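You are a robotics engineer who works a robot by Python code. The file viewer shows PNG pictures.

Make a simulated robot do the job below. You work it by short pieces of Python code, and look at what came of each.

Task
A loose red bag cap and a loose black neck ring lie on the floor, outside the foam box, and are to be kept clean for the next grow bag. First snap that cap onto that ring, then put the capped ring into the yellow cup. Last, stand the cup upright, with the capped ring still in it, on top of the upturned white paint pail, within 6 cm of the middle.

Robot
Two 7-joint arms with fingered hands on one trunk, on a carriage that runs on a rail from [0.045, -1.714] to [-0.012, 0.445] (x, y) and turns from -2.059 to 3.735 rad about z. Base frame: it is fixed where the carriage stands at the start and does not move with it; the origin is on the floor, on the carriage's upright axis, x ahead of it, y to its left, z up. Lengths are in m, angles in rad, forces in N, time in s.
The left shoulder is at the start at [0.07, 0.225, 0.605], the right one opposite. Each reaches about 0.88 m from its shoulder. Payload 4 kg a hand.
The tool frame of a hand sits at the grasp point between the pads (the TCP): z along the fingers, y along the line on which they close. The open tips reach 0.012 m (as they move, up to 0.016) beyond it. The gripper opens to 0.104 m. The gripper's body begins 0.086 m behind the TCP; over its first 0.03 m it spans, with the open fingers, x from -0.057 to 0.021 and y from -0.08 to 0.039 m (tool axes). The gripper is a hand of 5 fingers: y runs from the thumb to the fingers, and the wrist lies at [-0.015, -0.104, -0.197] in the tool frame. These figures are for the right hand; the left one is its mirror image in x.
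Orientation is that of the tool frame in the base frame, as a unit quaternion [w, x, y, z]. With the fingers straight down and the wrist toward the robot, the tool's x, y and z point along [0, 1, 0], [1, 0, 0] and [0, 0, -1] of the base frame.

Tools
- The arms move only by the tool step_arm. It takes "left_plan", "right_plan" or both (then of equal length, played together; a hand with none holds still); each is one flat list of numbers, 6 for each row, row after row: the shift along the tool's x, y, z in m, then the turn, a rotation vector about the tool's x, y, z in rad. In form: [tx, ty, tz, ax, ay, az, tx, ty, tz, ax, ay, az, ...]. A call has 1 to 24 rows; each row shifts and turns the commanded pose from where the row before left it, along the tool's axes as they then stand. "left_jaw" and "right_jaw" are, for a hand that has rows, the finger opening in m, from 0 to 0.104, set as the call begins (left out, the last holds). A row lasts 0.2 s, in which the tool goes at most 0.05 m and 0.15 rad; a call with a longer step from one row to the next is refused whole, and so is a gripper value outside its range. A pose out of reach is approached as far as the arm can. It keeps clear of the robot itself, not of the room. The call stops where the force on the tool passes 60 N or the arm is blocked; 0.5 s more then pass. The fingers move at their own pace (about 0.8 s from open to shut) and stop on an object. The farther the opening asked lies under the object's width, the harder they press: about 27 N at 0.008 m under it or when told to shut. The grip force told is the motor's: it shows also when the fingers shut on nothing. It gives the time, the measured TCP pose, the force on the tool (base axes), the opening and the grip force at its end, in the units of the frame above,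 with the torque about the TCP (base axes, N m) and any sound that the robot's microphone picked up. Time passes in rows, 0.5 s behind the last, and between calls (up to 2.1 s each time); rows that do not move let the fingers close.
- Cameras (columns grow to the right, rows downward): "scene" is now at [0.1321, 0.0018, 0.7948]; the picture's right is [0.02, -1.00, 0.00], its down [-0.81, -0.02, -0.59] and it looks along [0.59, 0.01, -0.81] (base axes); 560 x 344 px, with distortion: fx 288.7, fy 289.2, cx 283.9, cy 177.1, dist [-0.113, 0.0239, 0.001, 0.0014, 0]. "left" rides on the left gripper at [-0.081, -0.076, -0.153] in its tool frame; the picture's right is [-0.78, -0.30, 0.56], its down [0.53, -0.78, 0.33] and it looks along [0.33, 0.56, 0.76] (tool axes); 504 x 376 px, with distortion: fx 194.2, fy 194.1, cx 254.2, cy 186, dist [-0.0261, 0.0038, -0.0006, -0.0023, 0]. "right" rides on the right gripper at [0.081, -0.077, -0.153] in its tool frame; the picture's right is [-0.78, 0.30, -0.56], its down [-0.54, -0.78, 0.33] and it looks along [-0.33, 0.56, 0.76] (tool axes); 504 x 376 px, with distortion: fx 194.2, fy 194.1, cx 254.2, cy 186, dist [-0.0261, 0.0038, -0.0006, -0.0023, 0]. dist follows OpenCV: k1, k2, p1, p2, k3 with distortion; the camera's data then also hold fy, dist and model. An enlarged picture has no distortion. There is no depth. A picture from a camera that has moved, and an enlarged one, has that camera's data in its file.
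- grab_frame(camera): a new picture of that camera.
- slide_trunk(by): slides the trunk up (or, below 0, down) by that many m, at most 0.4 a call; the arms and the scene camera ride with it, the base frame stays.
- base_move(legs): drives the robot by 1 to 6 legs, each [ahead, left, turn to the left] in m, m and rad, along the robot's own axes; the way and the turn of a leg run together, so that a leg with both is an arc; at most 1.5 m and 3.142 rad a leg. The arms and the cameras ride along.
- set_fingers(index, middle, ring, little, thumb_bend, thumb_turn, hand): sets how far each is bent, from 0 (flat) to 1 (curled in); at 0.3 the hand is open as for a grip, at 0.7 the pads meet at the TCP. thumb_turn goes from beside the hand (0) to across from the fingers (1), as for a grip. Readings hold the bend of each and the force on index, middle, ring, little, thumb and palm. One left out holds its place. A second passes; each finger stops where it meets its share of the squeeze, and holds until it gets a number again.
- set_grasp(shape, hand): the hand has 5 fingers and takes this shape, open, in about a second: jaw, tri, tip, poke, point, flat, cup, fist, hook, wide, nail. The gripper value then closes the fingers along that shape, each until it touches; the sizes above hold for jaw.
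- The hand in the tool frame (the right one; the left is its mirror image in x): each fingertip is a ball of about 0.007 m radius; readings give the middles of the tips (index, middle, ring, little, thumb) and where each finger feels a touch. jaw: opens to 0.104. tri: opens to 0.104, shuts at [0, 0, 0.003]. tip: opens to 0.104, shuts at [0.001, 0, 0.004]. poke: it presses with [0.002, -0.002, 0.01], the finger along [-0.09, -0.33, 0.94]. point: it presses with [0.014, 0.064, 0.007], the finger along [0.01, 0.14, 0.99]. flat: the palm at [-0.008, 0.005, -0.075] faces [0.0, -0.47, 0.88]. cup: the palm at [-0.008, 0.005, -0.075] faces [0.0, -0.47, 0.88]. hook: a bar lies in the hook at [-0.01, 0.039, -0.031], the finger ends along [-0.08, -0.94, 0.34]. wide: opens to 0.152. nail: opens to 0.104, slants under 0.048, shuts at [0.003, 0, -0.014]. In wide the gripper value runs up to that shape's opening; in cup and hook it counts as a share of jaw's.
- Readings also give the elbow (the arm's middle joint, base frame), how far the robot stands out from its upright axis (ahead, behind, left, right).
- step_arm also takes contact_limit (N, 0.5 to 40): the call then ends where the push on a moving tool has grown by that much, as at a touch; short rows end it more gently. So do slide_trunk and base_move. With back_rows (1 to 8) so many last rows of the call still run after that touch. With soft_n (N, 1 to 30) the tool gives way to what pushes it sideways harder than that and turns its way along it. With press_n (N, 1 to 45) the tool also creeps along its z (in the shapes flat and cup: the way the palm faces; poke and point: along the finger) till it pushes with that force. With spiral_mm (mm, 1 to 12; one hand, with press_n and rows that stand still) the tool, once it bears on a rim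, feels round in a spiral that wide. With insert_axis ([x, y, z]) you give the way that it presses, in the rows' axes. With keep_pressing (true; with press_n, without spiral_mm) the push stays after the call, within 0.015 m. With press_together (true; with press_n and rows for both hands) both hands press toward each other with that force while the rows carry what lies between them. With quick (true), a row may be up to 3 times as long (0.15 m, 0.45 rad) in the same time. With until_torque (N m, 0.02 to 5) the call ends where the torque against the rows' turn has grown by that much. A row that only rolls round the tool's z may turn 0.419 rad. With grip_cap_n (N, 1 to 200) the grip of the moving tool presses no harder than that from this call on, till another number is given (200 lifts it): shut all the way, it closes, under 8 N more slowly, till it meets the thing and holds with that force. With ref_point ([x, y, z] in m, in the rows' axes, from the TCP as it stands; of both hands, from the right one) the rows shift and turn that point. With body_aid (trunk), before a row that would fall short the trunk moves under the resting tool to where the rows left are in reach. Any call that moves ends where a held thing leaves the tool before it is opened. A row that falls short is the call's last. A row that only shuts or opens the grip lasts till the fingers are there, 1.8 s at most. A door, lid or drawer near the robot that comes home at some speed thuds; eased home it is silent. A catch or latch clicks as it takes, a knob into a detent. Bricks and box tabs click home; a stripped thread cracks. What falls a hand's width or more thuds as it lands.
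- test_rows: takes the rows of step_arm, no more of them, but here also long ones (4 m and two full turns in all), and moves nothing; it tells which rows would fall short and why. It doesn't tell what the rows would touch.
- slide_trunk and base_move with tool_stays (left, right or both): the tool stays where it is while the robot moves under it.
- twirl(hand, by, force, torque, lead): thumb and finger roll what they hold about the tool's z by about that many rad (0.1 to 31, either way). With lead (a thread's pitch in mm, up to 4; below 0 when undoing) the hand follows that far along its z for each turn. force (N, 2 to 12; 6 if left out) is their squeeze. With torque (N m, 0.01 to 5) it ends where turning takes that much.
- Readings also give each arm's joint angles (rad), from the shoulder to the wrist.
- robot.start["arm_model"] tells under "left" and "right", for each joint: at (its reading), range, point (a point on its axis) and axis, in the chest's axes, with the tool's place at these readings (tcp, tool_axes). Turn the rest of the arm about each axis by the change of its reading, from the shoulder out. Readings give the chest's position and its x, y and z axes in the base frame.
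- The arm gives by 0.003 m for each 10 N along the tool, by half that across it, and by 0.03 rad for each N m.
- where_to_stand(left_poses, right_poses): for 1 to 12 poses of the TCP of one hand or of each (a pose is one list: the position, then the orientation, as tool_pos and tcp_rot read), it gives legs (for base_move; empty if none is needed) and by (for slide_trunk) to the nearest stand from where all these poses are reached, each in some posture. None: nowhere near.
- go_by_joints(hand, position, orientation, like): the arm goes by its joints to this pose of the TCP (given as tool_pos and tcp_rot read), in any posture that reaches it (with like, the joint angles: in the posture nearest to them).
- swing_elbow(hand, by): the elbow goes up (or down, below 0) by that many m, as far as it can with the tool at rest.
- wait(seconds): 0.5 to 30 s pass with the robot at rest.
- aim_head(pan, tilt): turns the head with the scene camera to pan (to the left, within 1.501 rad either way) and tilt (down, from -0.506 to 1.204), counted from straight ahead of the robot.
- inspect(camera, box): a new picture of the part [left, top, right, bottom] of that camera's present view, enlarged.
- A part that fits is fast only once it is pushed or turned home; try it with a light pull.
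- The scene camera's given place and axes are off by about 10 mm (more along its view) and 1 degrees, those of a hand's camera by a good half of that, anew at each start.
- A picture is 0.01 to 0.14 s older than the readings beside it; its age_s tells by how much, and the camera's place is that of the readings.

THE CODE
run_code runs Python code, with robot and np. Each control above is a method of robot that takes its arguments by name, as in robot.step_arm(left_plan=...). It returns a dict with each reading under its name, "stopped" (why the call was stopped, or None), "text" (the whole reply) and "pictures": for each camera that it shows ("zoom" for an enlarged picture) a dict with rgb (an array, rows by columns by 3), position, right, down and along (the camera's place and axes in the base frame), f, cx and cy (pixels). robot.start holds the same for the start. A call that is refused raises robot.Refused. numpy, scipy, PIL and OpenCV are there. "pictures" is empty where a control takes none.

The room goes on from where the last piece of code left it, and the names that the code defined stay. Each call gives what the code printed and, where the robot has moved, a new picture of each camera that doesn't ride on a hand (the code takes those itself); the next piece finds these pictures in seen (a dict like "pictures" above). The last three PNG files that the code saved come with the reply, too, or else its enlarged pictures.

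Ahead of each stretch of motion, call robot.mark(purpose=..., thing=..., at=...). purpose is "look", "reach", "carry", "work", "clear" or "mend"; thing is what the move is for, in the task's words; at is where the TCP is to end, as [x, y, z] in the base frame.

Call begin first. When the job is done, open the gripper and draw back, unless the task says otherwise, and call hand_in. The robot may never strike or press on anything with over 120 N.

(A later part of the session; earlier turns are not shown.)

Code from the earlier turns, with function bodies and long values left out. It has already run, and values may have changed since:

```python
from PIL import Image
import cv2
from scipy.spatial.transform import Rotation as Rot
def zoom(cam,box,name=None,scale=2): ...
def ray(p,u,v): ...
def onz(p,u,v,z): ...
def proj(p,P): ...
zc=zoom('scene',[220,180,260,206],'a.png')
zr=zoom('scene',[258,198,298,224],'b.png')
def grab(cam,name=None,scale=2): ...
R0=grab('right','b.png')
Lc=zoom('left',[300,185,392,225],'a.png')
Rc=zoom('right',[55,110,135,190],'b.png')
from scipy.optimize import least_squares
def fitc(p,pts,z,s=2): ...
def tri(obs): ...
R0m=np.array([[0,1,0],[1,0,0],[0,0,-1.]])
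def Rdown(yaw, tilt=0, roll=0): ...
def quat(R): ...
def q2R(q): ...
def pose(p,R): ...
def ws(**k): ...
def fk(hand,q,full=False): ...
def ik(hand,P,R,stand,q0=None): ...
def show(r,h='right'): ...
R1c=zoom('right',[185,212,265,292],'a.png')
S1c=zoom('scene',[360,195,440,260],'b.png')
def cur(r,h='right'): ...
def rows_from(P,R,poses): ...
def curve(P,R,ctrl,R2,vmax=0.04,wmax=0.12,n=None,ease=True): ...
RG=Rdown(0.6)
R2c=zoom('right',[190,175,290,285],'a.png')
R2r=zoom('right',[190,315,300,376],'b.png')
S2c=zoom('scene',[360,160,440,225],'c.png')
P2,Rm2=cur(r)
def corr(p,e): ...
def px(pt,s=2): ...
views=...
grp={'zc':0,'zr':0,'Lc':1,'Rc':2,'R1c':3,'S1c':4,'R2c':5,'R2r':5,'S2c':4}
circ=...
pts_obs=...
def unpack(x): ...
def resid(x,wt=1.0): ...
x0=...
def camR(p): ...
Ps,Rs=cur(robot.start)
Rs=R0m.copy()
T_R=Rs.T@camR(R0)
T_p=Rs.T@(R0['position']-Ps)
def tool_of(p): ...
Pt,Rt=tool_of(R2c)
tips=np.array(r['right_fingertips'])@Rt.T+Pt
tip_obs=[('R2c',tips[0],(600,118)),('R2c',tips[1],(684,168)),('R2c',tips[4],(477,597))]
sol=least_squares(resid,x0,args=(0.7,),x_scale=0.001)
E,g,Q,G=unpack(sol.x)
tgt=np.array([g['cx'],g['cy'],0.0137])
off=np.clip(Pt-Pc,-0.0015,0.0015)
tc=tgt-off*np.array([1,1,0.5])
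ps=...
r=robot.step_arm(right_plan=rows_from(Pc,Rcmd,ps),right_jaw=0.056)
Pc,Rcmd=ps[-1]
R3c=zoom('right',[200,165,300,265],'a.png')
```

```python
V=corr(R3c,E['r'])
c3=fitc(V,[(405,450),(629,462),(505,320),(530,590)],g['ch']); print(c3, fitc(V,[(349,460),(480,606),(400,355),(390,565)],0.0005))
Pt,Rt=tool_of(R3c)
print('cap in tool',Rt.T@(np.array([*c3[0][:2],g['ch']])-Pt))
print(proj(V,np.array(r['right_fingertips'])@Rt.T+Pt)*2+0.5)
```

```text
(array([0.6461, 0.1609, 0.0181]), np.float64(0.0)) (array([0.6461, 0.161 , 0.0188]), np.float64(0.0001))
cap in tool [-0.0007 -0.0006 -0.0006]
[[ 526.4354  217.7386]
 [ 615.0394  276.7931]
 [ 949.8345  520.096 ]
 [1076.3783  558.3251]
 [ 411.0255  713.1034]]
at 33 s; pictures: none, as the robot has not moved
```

```python
r=robot.step_arm(right_plan=[0]*6,right_jaw=0.026); show(r)
R4c=zoom('right',[200,165,300,265],'a.png')
print(r['text'])
```

```text
stopped None
  tool_pos [0.6449, 0.1619, 0.0134]
  tcp_rot [0.0, 0.466, 0.885, 0.002]
  contact_force [0.2, 0.4, -0.3]
  ft_torque [0.02, 0.0, 0.02]
  gripper_width 0.0292
  grasp_force 20.2
  bend [0.59, 0.59, 0.98, 0.99, 0.58, 1.0]
  finger forces [10.2, 12.2, 0.1, 0.0, 21.9, 0.1]
  fingertips [[0.0089, 0.0209, 0.0033], [-0.0093, 0.0232, 0.0033], [-0.0252, -0.0068, -0.0602], [-0.0362, -0.0076, -0.0656], [0.0004, -0.0216, 0.0019]]
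  joint angles [0.408, 0.518, -0.707, 1.122, 0.281, -0.661, 0.682]
  elbow [0.4042, -0.1562, 0.3378]
  clock 36.6
  right_mean force [0.06, -0.03, -0.09]
  right_touch [[0.0058, 0.0182, 0.0033], [-0.0078, 0.0176, 0.0036], None, None, [-0.0001, -0.0159, 0.0014]]
  right joints allow a turn about the tool's z of [1.571, -0.349]
  trunk travel left (down, up) [-0.1, 0.84]
  robot x, y, heading [0.0002, -0.0024, 0.713]
  stands out [0.655, 1.32, 0.595, 1.58]
  chest position [-0.0009, -0.0004, 0.605]
  chest axes [[0.7584, 0.6518, 0.0], [-0.6518, 0.7584, 0.0], [0.0, 0.0, 1.0]]
  head pan, tilt [0.023, 0.941]
clock: 36.6
left_tool_pos: [0.2682, 0.4551, 0.4435]
left_tcp_rot: [0.0, 0.417, 0.909, 0.0]
left_contact_force: [-0.7, -1.0, 0.7]
left_mean force: [0.1, 0.22, -0.09]
left_ft_torque: [0.02, 0.0, 0.0]
left_gripper_width: 0.1036
left_grasp_force: 0.0
left_shape: jaw
left_bend: [0.3, 0.3, 0.3, 0.3, 0.3, 0.97]
left_finger forces: [0.0, 0.0, 0.0, 0.1, 0.0, 0.0]
left_fingertips: [[-0.0059, 0.0583, 0.0036], [0.0107, 0.059, 0.0044], [0.0278, 0.0603, -0.0003], [0.0432, 0.0572, -0.0192], [0.0001, -0.0591, 0.0022]]
left_joint angles: [0.827, 0.548, -0.532, 2.222, 0.63, -2.009, 0.817]
left_elbow: [-0.0302, 0.4903, 0.4139]
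right_tool_pos: [0.6449, 0.1619, 0.0134]
right_tcp_rot: [0.0, 0.466, 0.885, 0.002]
right_contact_force: [0.2, 0.4, -0.3]
right_mean force: [0.06, -0.03, -0.09]
right_ft_torque: [0.02, 0.0, 0.02]
right_gripper_width: 0.0292
right_grasp_force: 20.2
right_shape: tri
right_bend: [0.59, 0.59, 0.98, 0.99, 0.58, 1.0]
right_finger forces: [10.2, 12.2, 0.1, 0.0, 21.9, 0.1]
right_fingertips: [[0.0089, 0.0209, 0.0033], [-0.0093, 0.0232, 0.0033], [-0.0252, -0.0068, -0.0602], [-0.0362, -0.0076, -0.0656], [0.0004, -0.0216, 0.0019]]
right_touch: [[0.0058, 0.0182, 0.0033], [-0.0078, 0.0176, 0.0036], -, -, [-0.0001, -0.0159, 0.0014]]
right_joint angles: [0.408, 0.518, -0.707, 1.122, 0.281, -0.661, 0.682]
right_elbow: [0.4042, -0.1562, 0.3378]
right joints allow a turn about the tool's z of: [1.571, -0.349]
trunk travel left (down, up): [-0.1, 0.84]
robot x, y, heading: [0.0002, -0.0024, 0.713]
stands out: [0.655, 1.32, 0.595, 1.58]
chest position: [-0.0009, -0.0004, 0.605]
chest axes: [[0.7584, 0.6518, 0.0], [-0.6518, 0.7584, 0.0], [0.0, 0.0, 1.0]]
head pan, tilt: [0.023, 0.941]
at 37 s; pictures: scene, a.png
```

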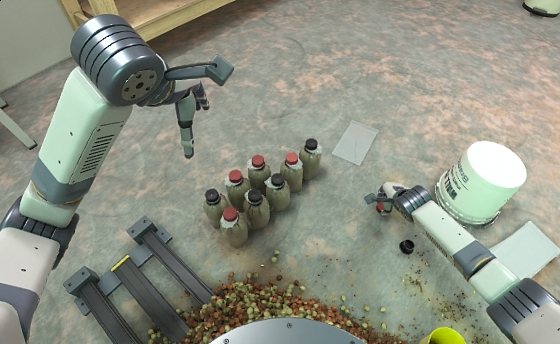

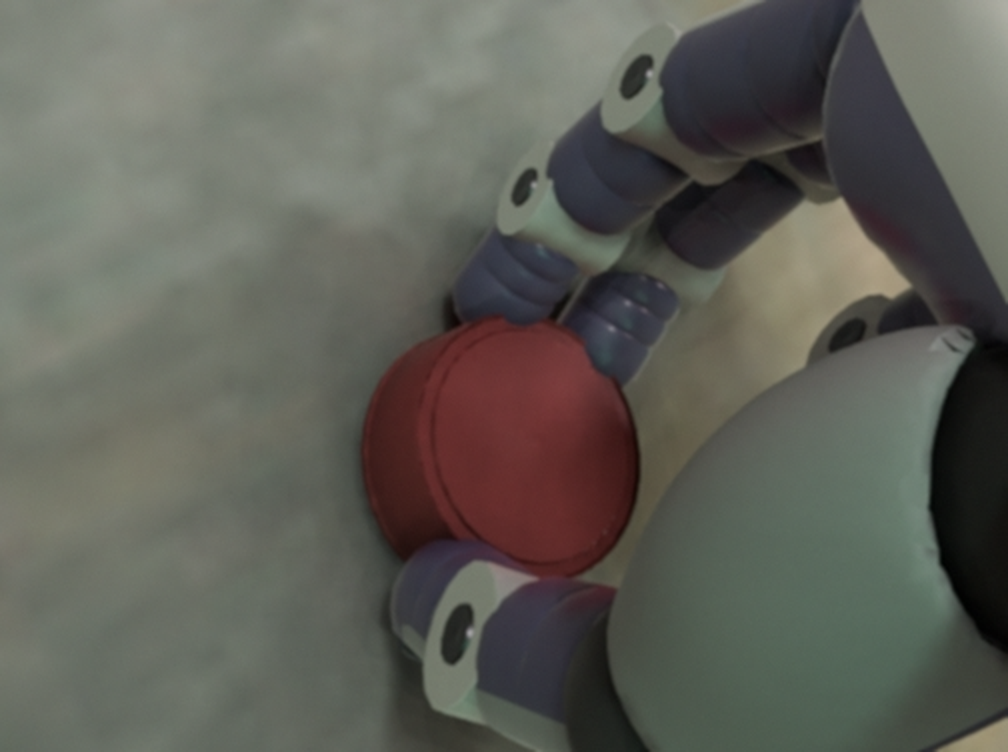

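```python
V=corr(R4c,E['r'])
c4=fitc(V,[(418,430),(640,462),(490,317),(550,578)],g['ch']); print(c4)
Pt,Rt=tool_of(R4c)
capT=Rt.T@(np.array([*c4[0][:2],g['ch']])-Pt); print('cap in tool',capT, 'meas-cmd',Pt-Pc)
ringP=np.array([g['rx'],g['ry']])
hov=np.array([*(ringP-(RG@capT)[:2]-np.array([0.001,0.0])),0.060])
ps=curve(Pc,Rcmd,[Pc+[0,0,0.06],[hov[0]+0.01,hov[1]+0.02,0.085],hov],RG,vmax=0.028)
rows=rows_from(Pc,Rcmd,ps); print(len(ps))
robot.mark(purpose='carry',thing='red bag cap',at=[float(v) for v in hov])
r=robot.step_arm(right_plan=rows); show(r)
Pc,Rcmd=ps[-1]
R5c=zoom('right',[190,175,300,275],'a.png')
S5c=zoom('scene',[380,215,440,265],'b.png')
print(tool_of(R5c)[0],Pc)
```

```text
(array([0.6488, 0.1608, 0.018 ]), np.float64(0.0001))
cap in tool [-0.0021  0.0015 -0.0005] meas-cmd [ 0.0022  0.0008 -0.0004]
9
stopped None
  tool_pos [0.5757, 0.0373, 0.0569]
  tcp_rot [0.0, 0.465, 0.885, 0.0]
  contact_force [-0.1, 1.5, 1.2]
  ft_torque [-0.01, -0.02, 0.01]
  gripper_width 0.0301
  grasp_force 14.3
  bend [0.59, 0.58, 1.0, 1.0, 0.59, 1.0]
  finger forces [6.2, 7.2, 0.0, 0.0, 12.3, 0.0]
  fingertips [[0.0083, 0.0219, 0.004], [-0.0079, 0.0226, 0.0039], [-0.0251, -0.0042, -0.0652], [-0.0367, -0.0059, -0.0693], [0.0004, -0.0223, 0.0027]]
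  joint angles [0.002, 0.869, -0.574, 1.686, 0.23, -0.74, 0.892]
  elbow [0.3752, -0.3028, 0.3738]
  clock 39.5
  right_touch [[0.0065, 0.0179, 0.003], [-0.0074, 0.0175, 0.0029], None, None, [-0.0011, -0.0172, 0.0019]]
  right joints allow a turn about the tool's z of [3.491, -0.524]
  trunk travel left (down, up) [-0.1, 0.84]
  robot x, y, heading [0.0002, -0.0024, 0.713]
  stands out [0.576, 1.32, 0.595, 1.58]
  chest position [-0.0009, -0.0004, 0.6048]
  chest axes [[0.7584, 0.6518, 0.0], [-0.6518, 0.7584, 0.0], [0.0, 0.0, 1.0]]
  head pan, tilt [0.023, 0.941]
[0.5764 0.0362 0.0574] [0.5765 0.0362 0.06  ]
at 40 s; pictures: scene, a.png, b.png
```

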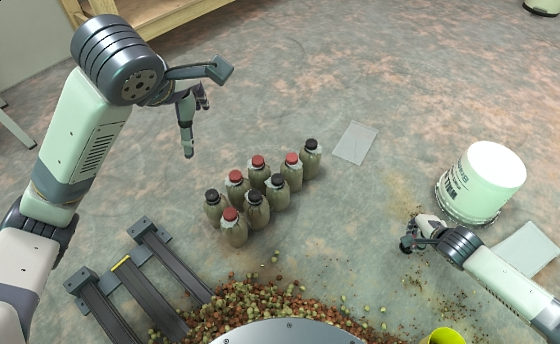

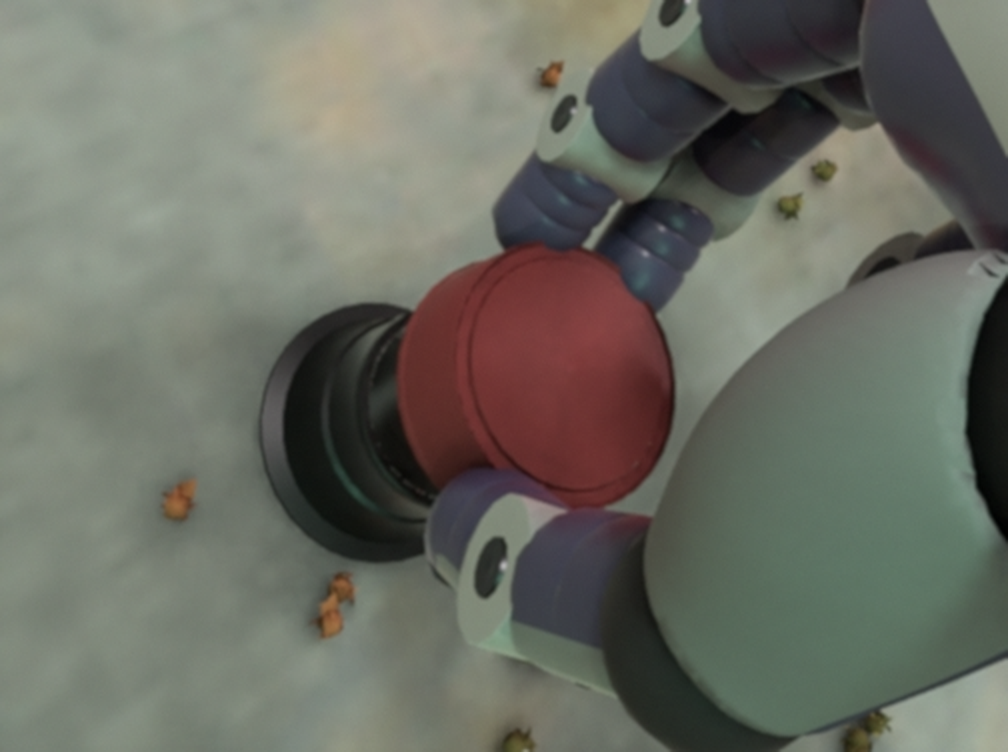

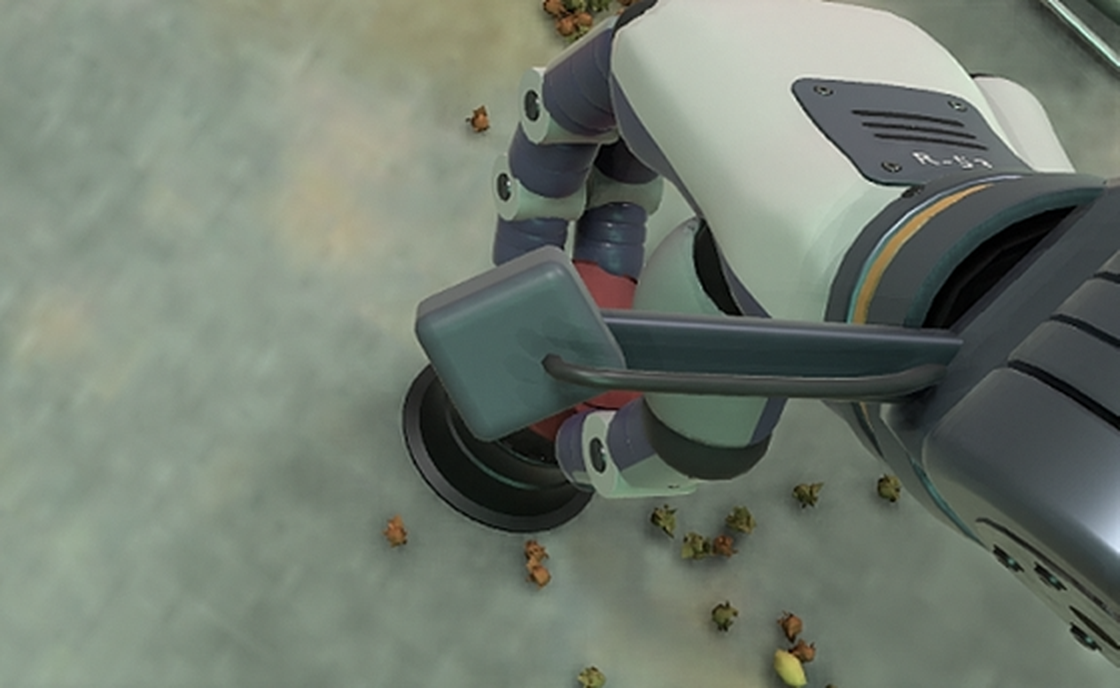

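```python
from scipy.ndimage import map_coordinates, gaussian_filter
def circle3(c,n,r_,th):
    n=np.array(n,float);n/=np.linalg.norm(n); a=np.cross([0,1,0],n);a/=np.linalg.norm(a);b=np.cross(n,a)
    return np.array(c)+r_*(np.cos(th)[:,None]*a+np.sin(th)[:,None]*b)
def overlay(V,curves,name,scale=3,crop=None):
    im=np.array(Image.fromarray(V['rgb']).resize((V['rgb'].shape[1]*scale,V['rgb'].shape[0]*scale),Image.LANCZOS))
    im=(255*(im/255.)**0.7).astype(np.uint8)
    for X,col in curves:
        for u,v in (proj(V,X)+0.5)*scale-0.5:
            cv2.circle(im,(int(round(u)),int(round(v))),1,col,-1)
    if crop: im=im[crop[1]:crop[3],crop[0]:crop[2]]
    Image.fromarray(im).save(name)
R5z=zoom('right',[208,198,288,258],'a.png')
V=corr(R5z,E['r']); Pt,Rt=tool_of(R5z)
th=np.linspace(0,2*np.pi,72,endpoint=False)
ct=Pt+Rt@capT; n=-Rt[:,2]
overlay(V,[(circle3(ct,n,0.0181,th),(0,255,0)),(circle3(ct-n*0.0138,n,0.0188,th),(0,255,255)),(circle3([*ringP,0.001],[0,0,1],0.0212,th),(255,255,0)),(circle3([*ringP,0.0249],[0,0,1],0.0157,th),(255,255,255))],'b.png')
V4=corr(R3c,E['r']); c3p=np.array([*c3[0][:2],g['ch']])
overlay(V4,[(circle3(c3p,[0,0,1],0.0181,th),(0,255,0)),(circle3(c3p-[0,0,0.0138],[0,0,1],0.0188,th),(0,255,255))],'c.png',crop=[400,350,1100,1000])
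print(Pt,ct)
```

```text
[0.5765 0.0363 0.0574] [0.5789 0.0354 0.0579]
at 43 s; pictures: a.png, b.png, c.png
```

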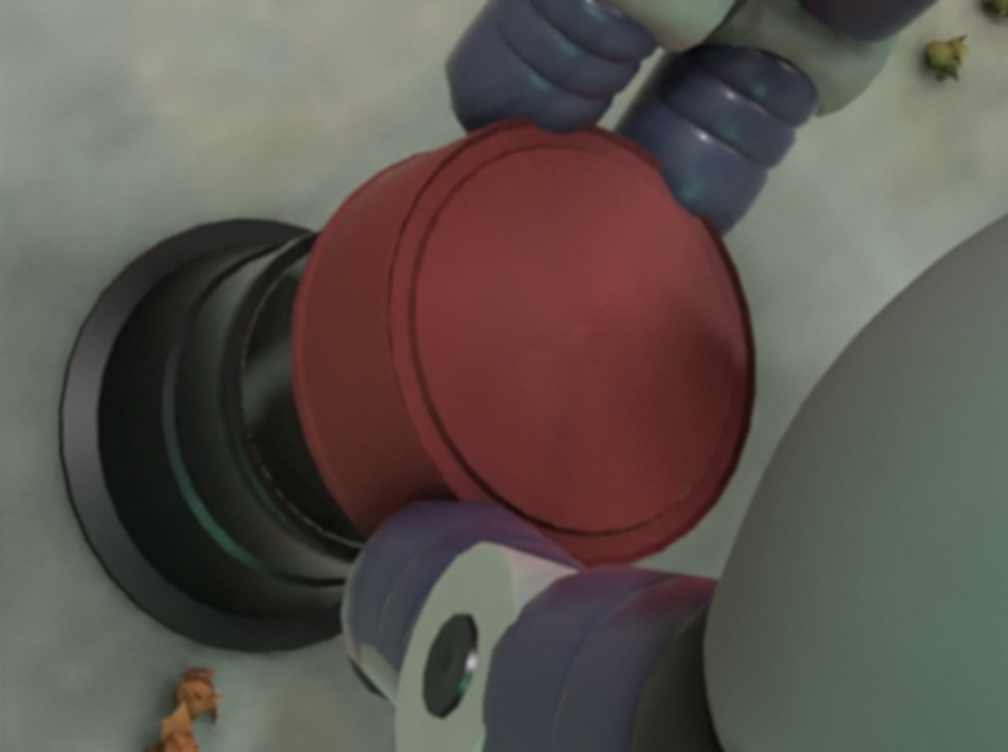

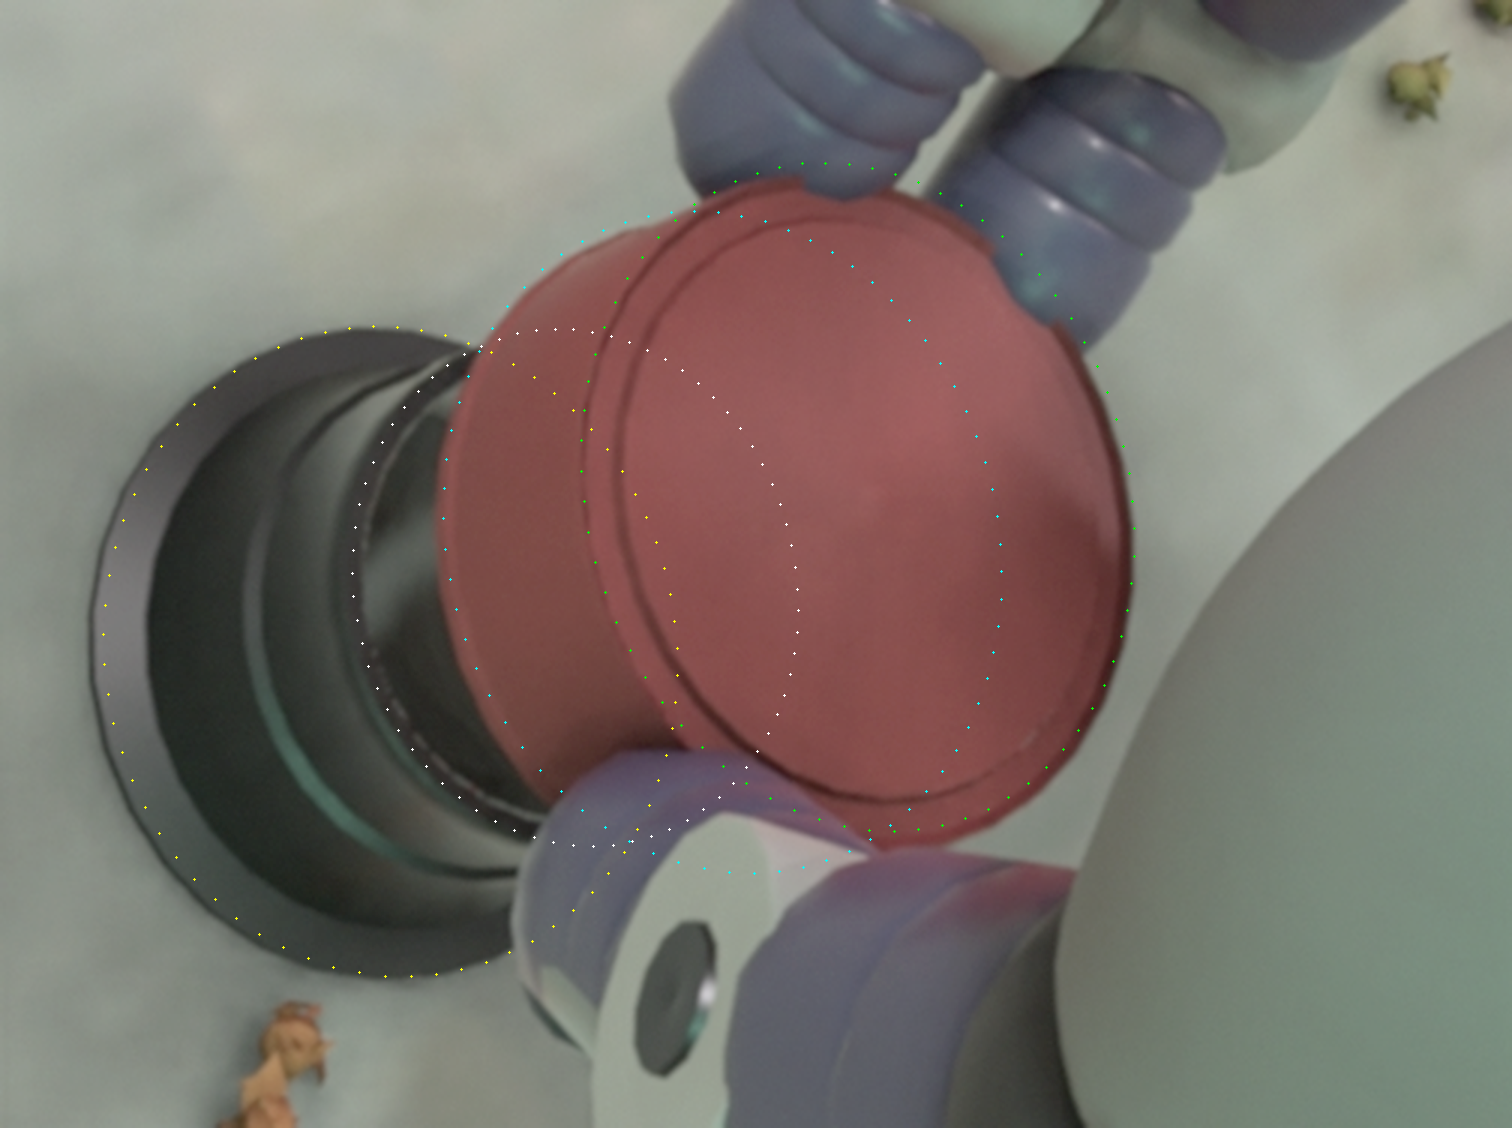

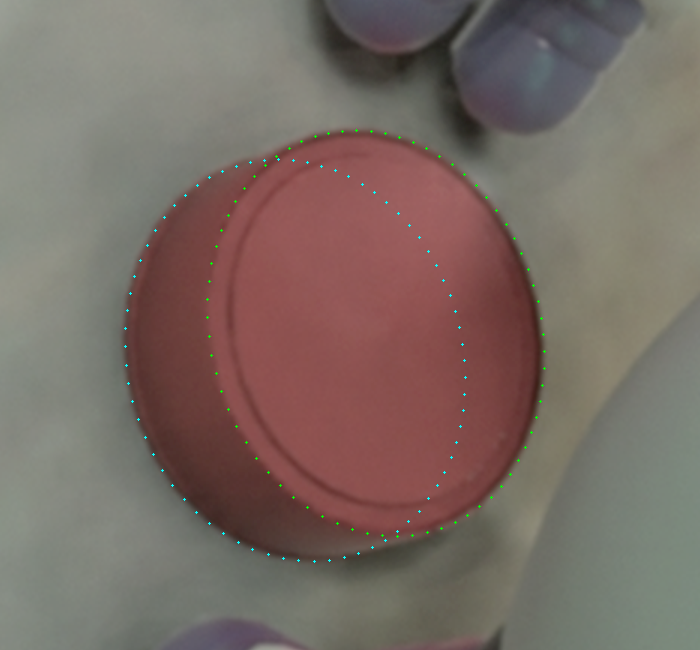

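```python
top=[(790,176),(730,186),(910,196),(975,238),(1085,358),(1122,460),(1134,555),(1112,675),(1060,765),(985,828),(915,848),(583,470),(600,590),(612,325)]
bot=[(435,510),(450,410),(500,320),(570,255),(462,680),(500,748),(540,797)]
fl=[(89,640),(120,490),(200,385),(370,327),(115,780),(200,905),(300,965),(400,979)]
def cres(V,pts_,c,n,r_,s=3):
    out=[]
    for pt in pts_:
        o,d=ray(V,*px(pt,s)); X=o+d*((c-o)@n)/(d@n); out.append(np.linalg.norm(X-c)-r_)
    return out
def f(x):
    n=np.array([x[3],x[4],1]);n/=np.linalg.norm(n)
    return np.r_[np.array(cres(V,top,x[:3],n,0.0181)+cres(V,bot,x[:3]-n*0.0138,n,0.0188))/0.0002,(x[2]-ct[2])/0.001]
so=least_squares(f,[*ct,0,0],x_scale=0.001); print(so.x,np.abs(so.fun).max())
fr=fitc(V,fl,0.001,3); print(fr, fitc(V,fl,0.002,3))
print('cap bottom centre',so.x[:3]-0.0143*np.array([so.x[3],so.x[4],1]))
```

```text
[0.5773 0.035  0.0595 0.0321 0.0027] 1.8817772397359058
(array([0.579 , 0.0356, 0.0213]), np.float64(0.0001)) (array([0.5785, 0.0357, 0.0212]), np.float64(0.0001))
cap bottom centre [0.5768 0.035  0.0452]
at 43 s; pictures: none, as the robot has not moved
```

```python
d=np.array([0.0011,0.0005,0])
ps=[(Pc+d*0.7+[0,0,-0.005],RG),(Pc+d+[0,0,-0.010],RG),(Pc+d+[0,0,-0.014],RG)]+[(Pc+d+[0,0,-0.014-0.003*i],RG) for i in range(1,8)]
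robot.mark(purpose='work',thing='red bag cap onto black neck ring',at=[0.5775,0.0368,0.026])
r=robot.step_arm(right_plan=rows_from(Pc,Rcmd,ps),right_jaw=0.022,contact_limit=5); show(r)
print([l for l in r['text'].split('\n') if 'sound' in l or 'click' in l])
R6z=zoom('right',[208,198,288,258],'a.png')
S6c=zoom('scene',[380,220,440,265],'b.png')
print(tool_of(R6z)[0])
```

```text
stopped stopped in row 9 (right hand): the force on the tool changed by as much as was asked; the commanded pose now lies on the row's line, as far along as the tool got
  tool_pos [0.5776, 0.0373, 0.0375]
  tcp_rot [0.0, 0.465, 0.885, 0.0]
  contact_force [-0.5, 0.0, 2.5]
  ft_torque [0.01, -0.03, -0.01]
  gripper_width 0.0274
  grasp_force 19.6
  bend [0.6, 0.59, 1.0, 1.0, 0.59, 1.0]
  finger forces [7.4, 10.5, 0.1, 0.0, 18.3, 0.1]
  fingertips [[0.0091, 0.0196, 0.0036], [-0.0083, 0.023, 0.0028], [-0.0251, -0.0042, -0.0652], [-0.0367, -0.0059, -0.0693], [0.0004, -0.0223, 0.0027]]
  joint angles [0.007, 0.829, -0.583, 1.616, 0.208, -0.695, 0.88]
  elbow [0.3752, -0.2955, 0.3691]
  clock 45.0
  right_touch [[0.0067, 0.0156, 0.0031], [-0.0094, 0.018, 0.0036], None, None, [-0.0013, -0.017, 0.0021]]
  right joints allow a turn about the tool's z of [3.316, -0.524]
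  trunk travel left (down, up) [-0.1, 0.84]
  robot x, y, heading [0.0002, -0.0024, 0.713]
  stands out [0.575, 1.32, 0.595, 1.58]
  chest position [-0.0009, -0.0004, 0.6048]
  chest axes [[0.7583, 0.6519, 0.0002], [-0.6519, 0.7583, -0.0001], [-0.0002, 0.0, 1.0]]
  head pan, tilt [0.023, 0.941]
  stopped in row 9 (right hand) the force on the tool changed by as much as was asked; the commanded pose now lies on the row's line, as far along as the tool got
[]
[0.5787 0.036  0.0377]
at 46 s; pictures: scene, a.png, b.png
```

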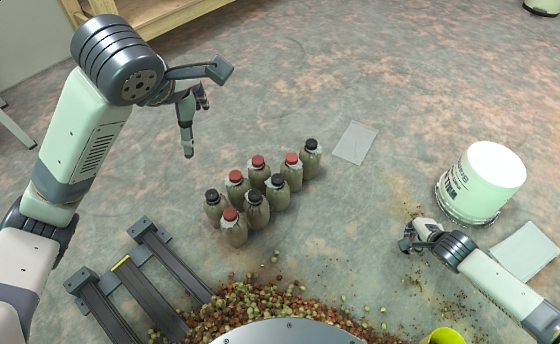

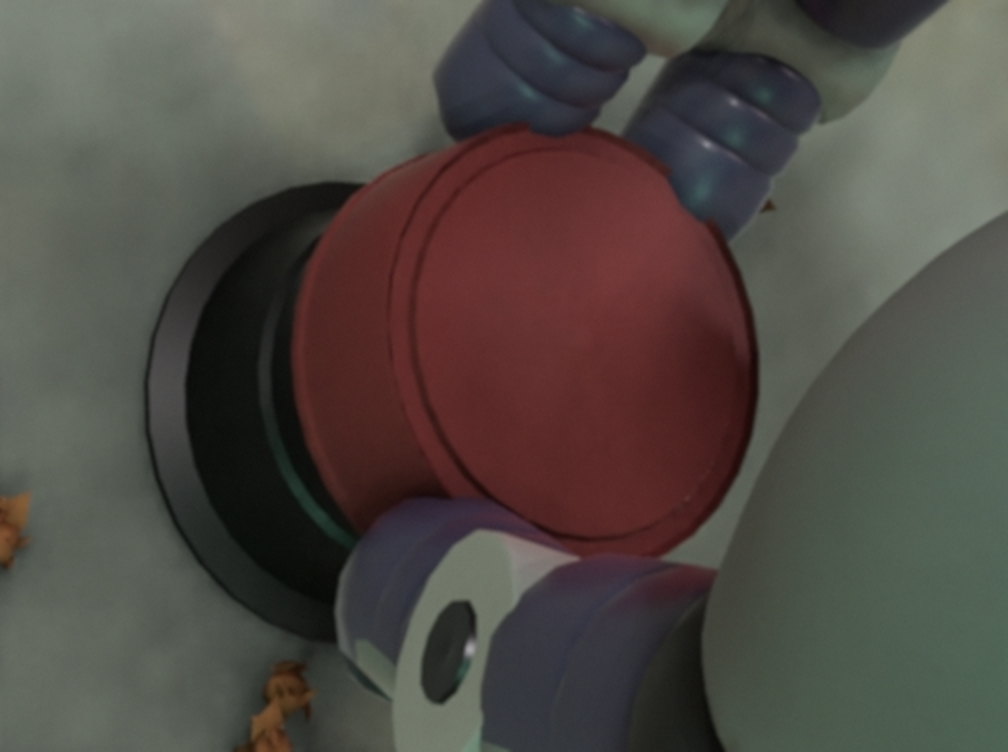

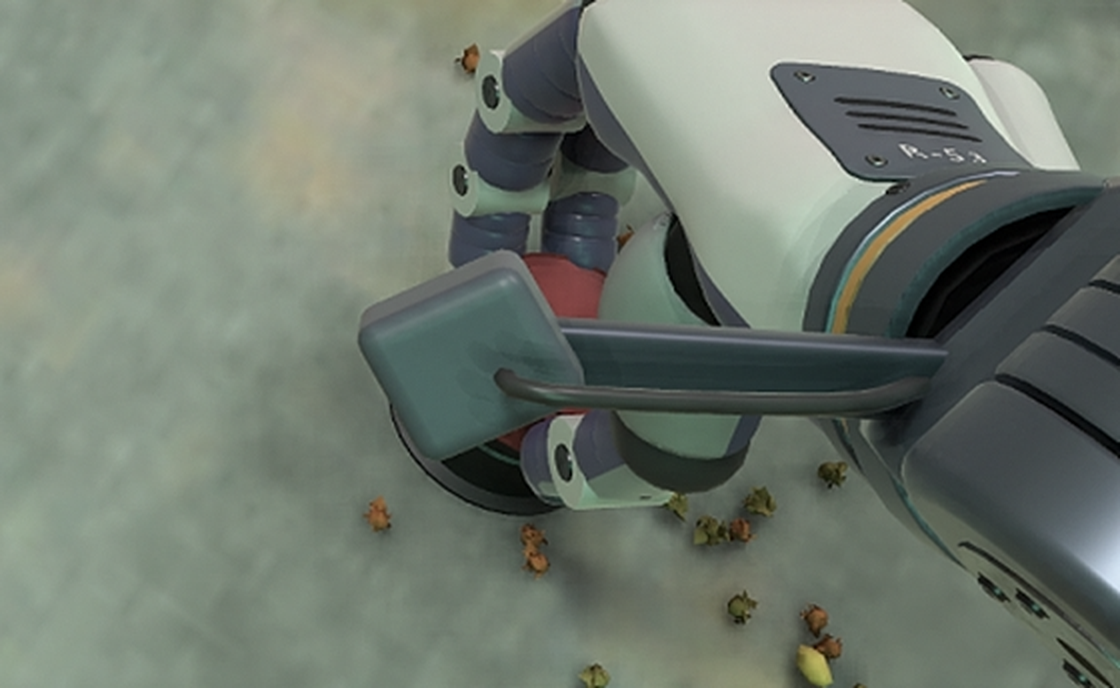

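```python
V=corr(R6z,E['r']); Pt,Rt=tool_of(R6z)
def edgepts(V,X,cen,halfw=5,sig=1.0,chan=None,sign=0):
    im=V['rgb'].astype(float)
    G_=chan(im) if chan else im.mean(2)
    G_=gaussian_filter(G_,sig); uv=proj(V,X); out=[]
    tg=np.gradient(uv,axis=0); nn=np.c_[tg[:,1],-tg[:,0]]; nn/=np.linalg.norm(nn,axis=1)[:,None]
    c0=proj(V,cen)[0]
    for q,n_ in zip(uv,nn):
        if (q-c0)@n_<0: n_=-n_
        t=np.arange(-halfw,halfw+.01,0.1); S=q+t[:,None]*n_
        pr=map_coordinates(G_,[S[:,1],S[:,0]],order=3,mode='nearest'); gd=np.gradient(pr)
        i=np.argmax(sign*gd if sign else np.abs(gd)); out.append(S[i])
    return np.array(out)
top=[(525,124),(480,133),(605,131),(660,164),(722,236),(750,305),(759,370),(745,450),(710,512),(665,552),(388,320),(400,398),(405,220)]
bot=[(291,345),(300,280),(330,218),(380,174),(308,455),(335,505),(358,533)]
fl=[(144,395),(160,305),(215,222),(325,181),(165,495),(220,585),(290,632),(330,642)]
ct=Pt+Rt@capT
def f(x):
    n=np.array([x[3],x[4],1]);n/=np.linalg.norm(n)
    return np.r_[np.array(cres(V,top,x[:3],n,0.0181,2)+cres(V,bot,x[:3]-n*0.0138,n,0.0188,2))/0.0002,(x[2]-0.039)/0.0005]
so=least_squares(f,[*ct,0,0],x_scale=0.001); print(so.x,np.abs(so.fun).max())
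print('cap bottom centre',so.x[:3]-0.0143*np.array([so.x[3],so.x[4],1]))
print(fitc(V,fl,0.001), fitc(V,fl,0.002))
n=np.array([so.x[3],so.x[4],1.]);rp=fitc(V,fl,0.001)[0]
overlay(V,[(circle3(so.x[:3],n,0.0181,th),(0,255,0)),(circle3(so.x[:3]-n*0.0138,n,0.0188,th),(0,255,255)),(circle3([*rp[:2],0.001],[0,0,1],0.0212,th),(255,255,0)),(circle3([*rp[:2],0.0249],[0,0,1],0.0157,th),(255,255,255))],'b.png')
```

```text
[ 0.5793  0.0344  0.0398  0.0132 -0.0008] 1.588082950914324
cap bottom centre [0.5792 0.0344 0.0255]
(array([0.5807, 0.0347, 0.0213]), np.float64(0.0003)) (array([0.5802, 0.0348, 0.0212]), np.float64(0.0003))
at 46 s; pictures: b.png
```

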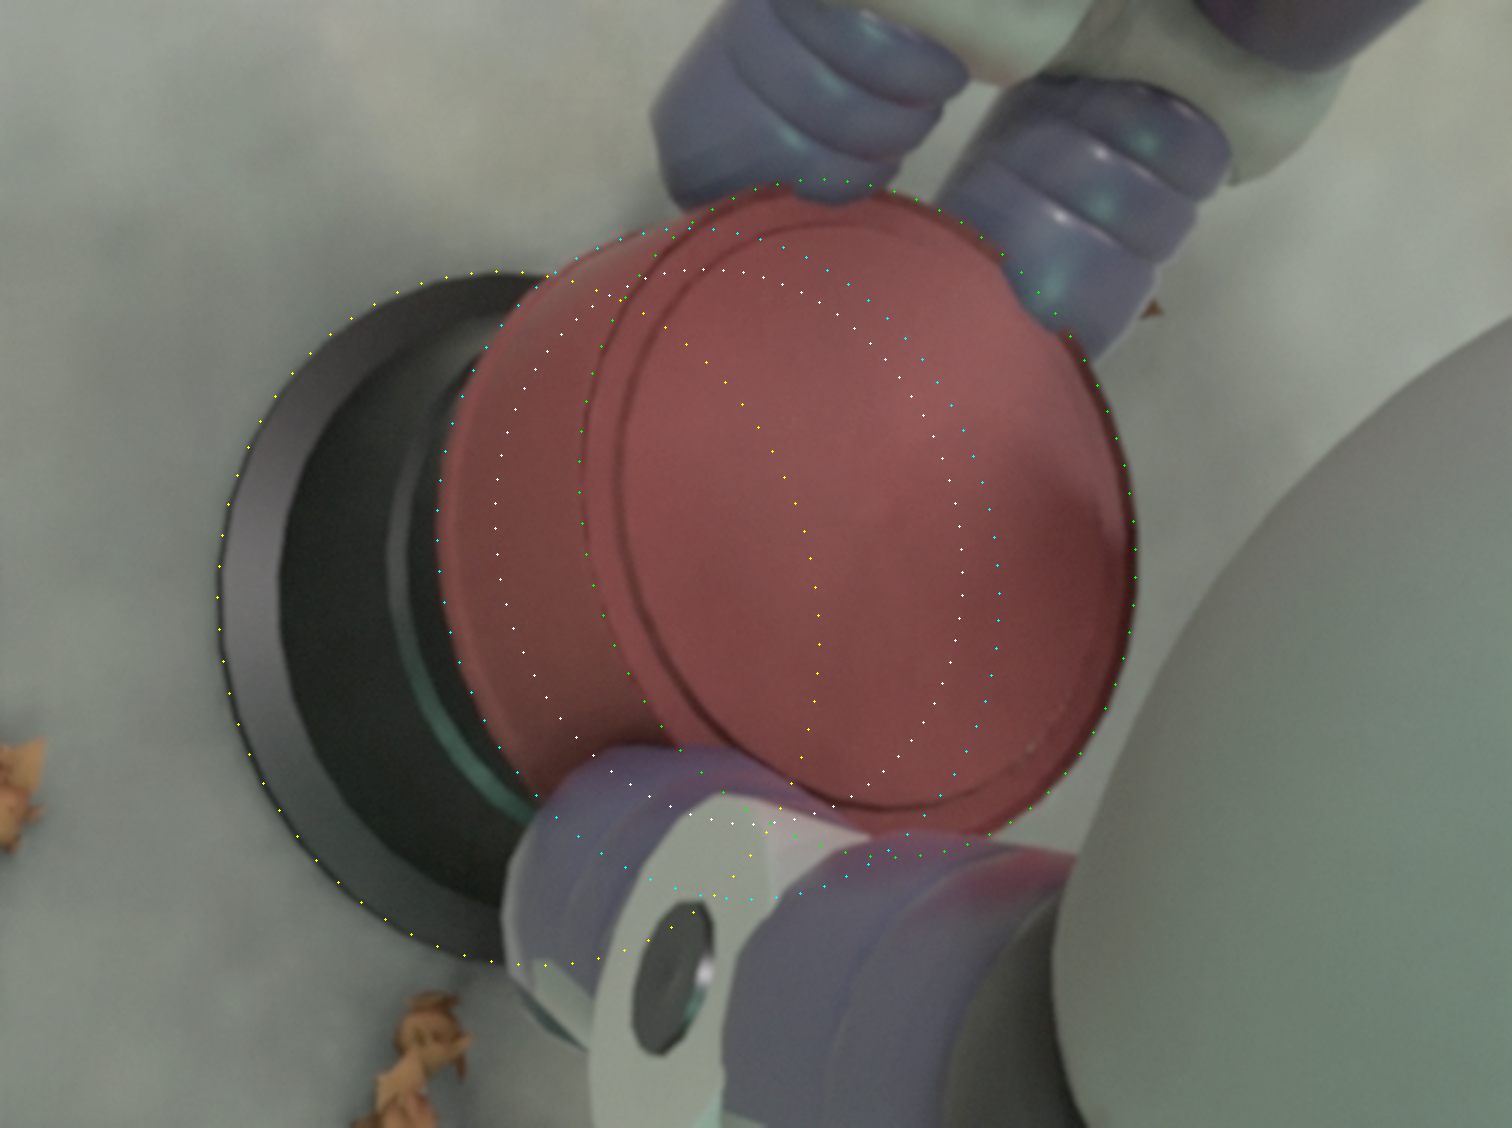

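```python
r=robot.step_arm(right_plan=[0]*6*8,press_n=20); show(r)
print([l for l in r['text'].split('\n') if 'sound' in l or 'click' in l])
R7z=zoom('right',[208,198,288,258],'a.png')
S7c=zoom('scene',[380,220,440,265],'b.png')
print(tool_of(R7z)[0])
```

```text
stopped None
  tool_pos [0.5805, 0.0401, 0.0314]
  tcp_rot [0.003, 0.465, 0.885, 0.007]
  contact_force [-3.0, 0.7, 18.4]
  ft_torque [0.08, -0.21, 0.03]
  gripper_width 0.0274
  grasp_force 18.8
  bend [0.62, 0.62, 1.0, 1.0, 0.58, 1.0]
  finger forces [8.5, 12.5, 0.0, 0.0, 19.6, 0.0]
  fingertips [[0.008, 0.0178, 0.0031], [-0.0096, 0.0188, 0.0019], [-0.0251, -0.0042, -0.0652], [-0.0367, -0.0059, -0.0693], [0.0008, -0.0235, 0.0031]]
  joint angles [0.007, 0.808, -0.581, 1.587, 0.183, -0.665, 0.88]
  elbow [0.3713, -0.2943, 0.3631]
  clock 50.0
  right_mean force [-2.44, -0.47, 14.81]
  right_touch [[0.0063, 0.0139, 0.0029], [-0.009, 0.0148, 0.0025], None, None, [-0.0003, -0.0204, 0.0014]]
  right joints allow a turn about the tool's z of [3.316, -0.524]
  trunk travel left (down, up) [-0.1, 0.84]
  robot x, y, heading [0.0002, -0.0024, 0.713]
  stands out [0.575, 1.32, 0.595, 1.58]
  chest position [-0.0013, -0.0018, 0.6046]
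  chest axes [[0.7583, 0.6519, 0.0017], [-0.6519, 0.7583, -0.0012], [-0.0021, -0.0002, 1.0]]
  head pan, tilt [0.023, 0.941]
[]
[0.5819 0.0388 0.0325]
at 51 s; pictures: scene, a.png, b.png
```

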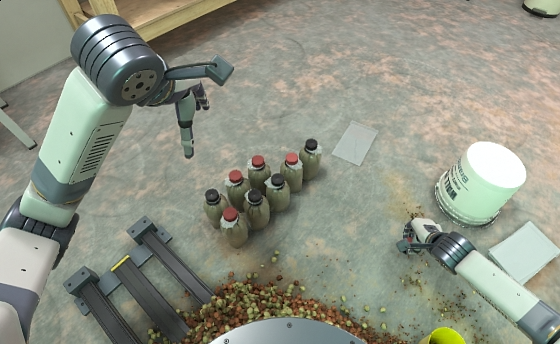

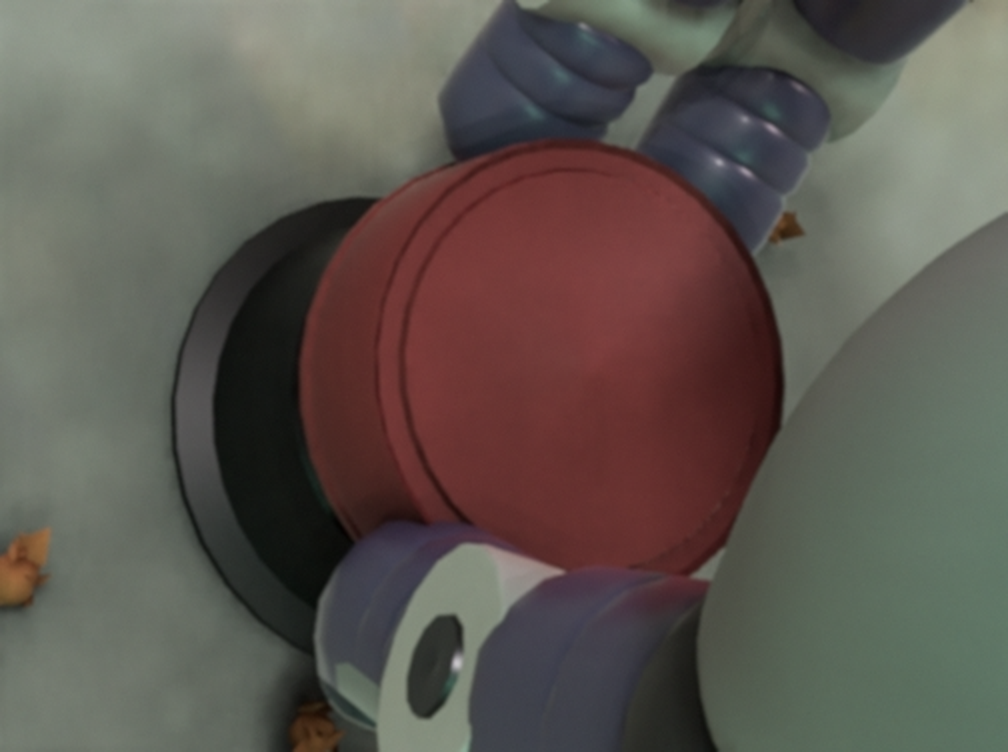

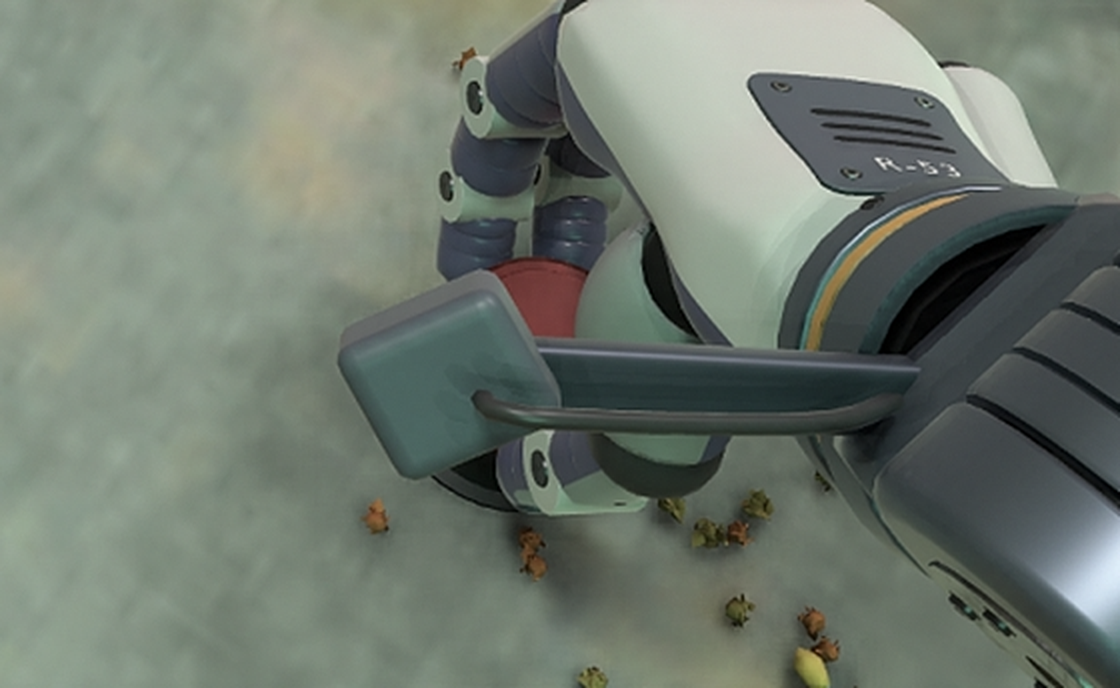

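```python
print(r['text'])
R7y=zoom('right',[208,198,288,258],'a.png')
V=corr(R7y,E['r']); Pt,Rt=tool_of(R7y); print(Pt,Rot.from_matrix(Rt@RG.T).as_rotvec())
V=corr(R7z,E['r'])
top=[(560,139),(500,148),(630,152),(690,186),(745,250),(775,320),(785,385),(377,350),(385,435),(395,260),(440,195),(715,560)]
bot=[(299,380),(308,305),(335,250),(375,203),(312,465),(335,515),(352,539)]
fl=[(171,410),(185,325),(240,243),(350,197),(190,515),(240,598),(305,650)]
def f(x):
    n=np.array([x[3],x[4],1]);n/=np.linalg.norm(n)
    return np.r_[np.array(cres(V,top,x[:3],n,0.0181,2)+cres(V,bot,x[:3]-n*0.0138,n,0.0188,2))/0.0002,(x[2]-0.036)/0.003]
so=least_squares(f,[*ct,0,0],x_scale=0.001); print(so.x,np.abs(so.fun).max())
n=np.array([so.x[3],so.x[4],1.]);n/=np.linalg.norm(n)
print('cap bottom centre',so.x[:3]-0.0143*n)
print(fitc(V,fl,0.001), fitc(V,fl,0.002))
rp=fitc(V,fl,0.001)[0]
overlay(V,[(circle3(so.x[:3],n,0.0181,th),(0,255,0)),(circle3(so.x[:3]-n*0.0138,n,0.0188,th),(0,255,255)),(circle3([*rp[:2],0.001],[0,0,1],0.0212,th),(255,255,0)),(circle3([*rp[:2],0.0249],[0,0,1],0.0157,th),(255,255,255))],'b.png')
L7=grab('left','c.png'); print(proj(L7,[0.58,0.035,0.03]))
```

```text
clock: 50.0
left_tool_pos: [0.2677, 0.4543, 0.4457]
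left_tcp_rot: [0.001, 0.417, 0.909, 0.0]
left_contact_force: [-0.2, 0.3, 0.5]
left_mean force: [0.02, -0.04, -0.06]
left_ft_torque: [0.01, 0.04, 0.02]
left_gripper_width: 0.1036
left_grasp_force: 0.0
left_shape: jaw
left_bend: [0.3, 0.3, 0.3, 0.3, 0.3, 0.97]
left_finger forces: [0.0, 0.1, 0.0, 0.0, 0.0, 0.0]
left_fingertips: [[-0.0059, 0.0583, 0.0036], [0.0107, 0.059, 0.0044], [0.0278, 0.0603, -0.0003], [0.0432, 0.0572, -0.0192], [0.0001, -0.0591, 0.0022]]
left_joint angles: [0.827, 0.548, -0.532, 2.222, 0.63, -2.009, 0.817]
left_elbow: [-0.0302, 0.4903, 0.4139]
right_tool_pos: [0.5805, 0.0401, 0.0314]
right_tcp_rot: [0.003, 0.465, 0.885, 0.007]
right_contact_force: [-3.0, 0.7, 18.4]
right_mean force: [-2.44, -0.47, 14.81]
right_ft_torque: [0.08, -0.21, 0.03]
right_gripper_width: 0.0274
right_grasp_force: 18.8
right_shape: tri
right_bend: [0.62, 0.62, 1.0, 1.0, 0.58, 1.0]
right_finger forces: [8.5, 12.5, 0.0, 0.0, 19.6, 0.0]
right_fingertips: [[0.008, 0.0178, 0.0031], [-0.0096, 0.0188, 0.0019], [-0.0251, -0.0042, -0.0652], [-0.0367, -0.0059, -0.0693], [0.0008, -0.0235, 0.0031]]
right_touch: [[0.0063, 0.0139, 0.0029], [-0.009, 0.0148, 0.0025], -, -, [-0.0003, -0.0204, 0.0014]]
right_joint angles: [0.007, 0.808, -0.581, 1.587, 0.183, -0.665, 0.88]
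right_elbow: [0.3713, -0.2943, 0.3631]
right joints allow a turn about the tool's z of: [3.316, -0.524]
trunk travel left (down, up): [-0.1, 0.84]
robot x, y, heading: [0.0002, -0.0024, 0.713]
stands out: [0.575, 1.32, 0.595, 1.58]
chest position: [-0.0013, -0.0018, 0.6046]
chest axes: [[0.7583, 0.6519, 0.0017], [-0.6519, 0.7583, -0.0012], [-0.0021, -0.0002, 1.0]]
head pan, tilt: [0.023, 0.941]
[0.5819 0.0388 0.0326] [ 0.0095 -0.0118  0.0064]
[ 0.5791  0.0356  0.0384 -0.1372 -0.0092] 1.4101488287045563
cap bottom centre [0.5811 0.0357 0.0243]
(array([0.583 , 0.0356, 0.0212]), np.float64(0.0001)) (array([0.5824, 0.0358, 0.0211]), np.float64(0.0001))
[[641.44   138.5986]]
at 55 s; pictures: a.png, b.png, c.png
```

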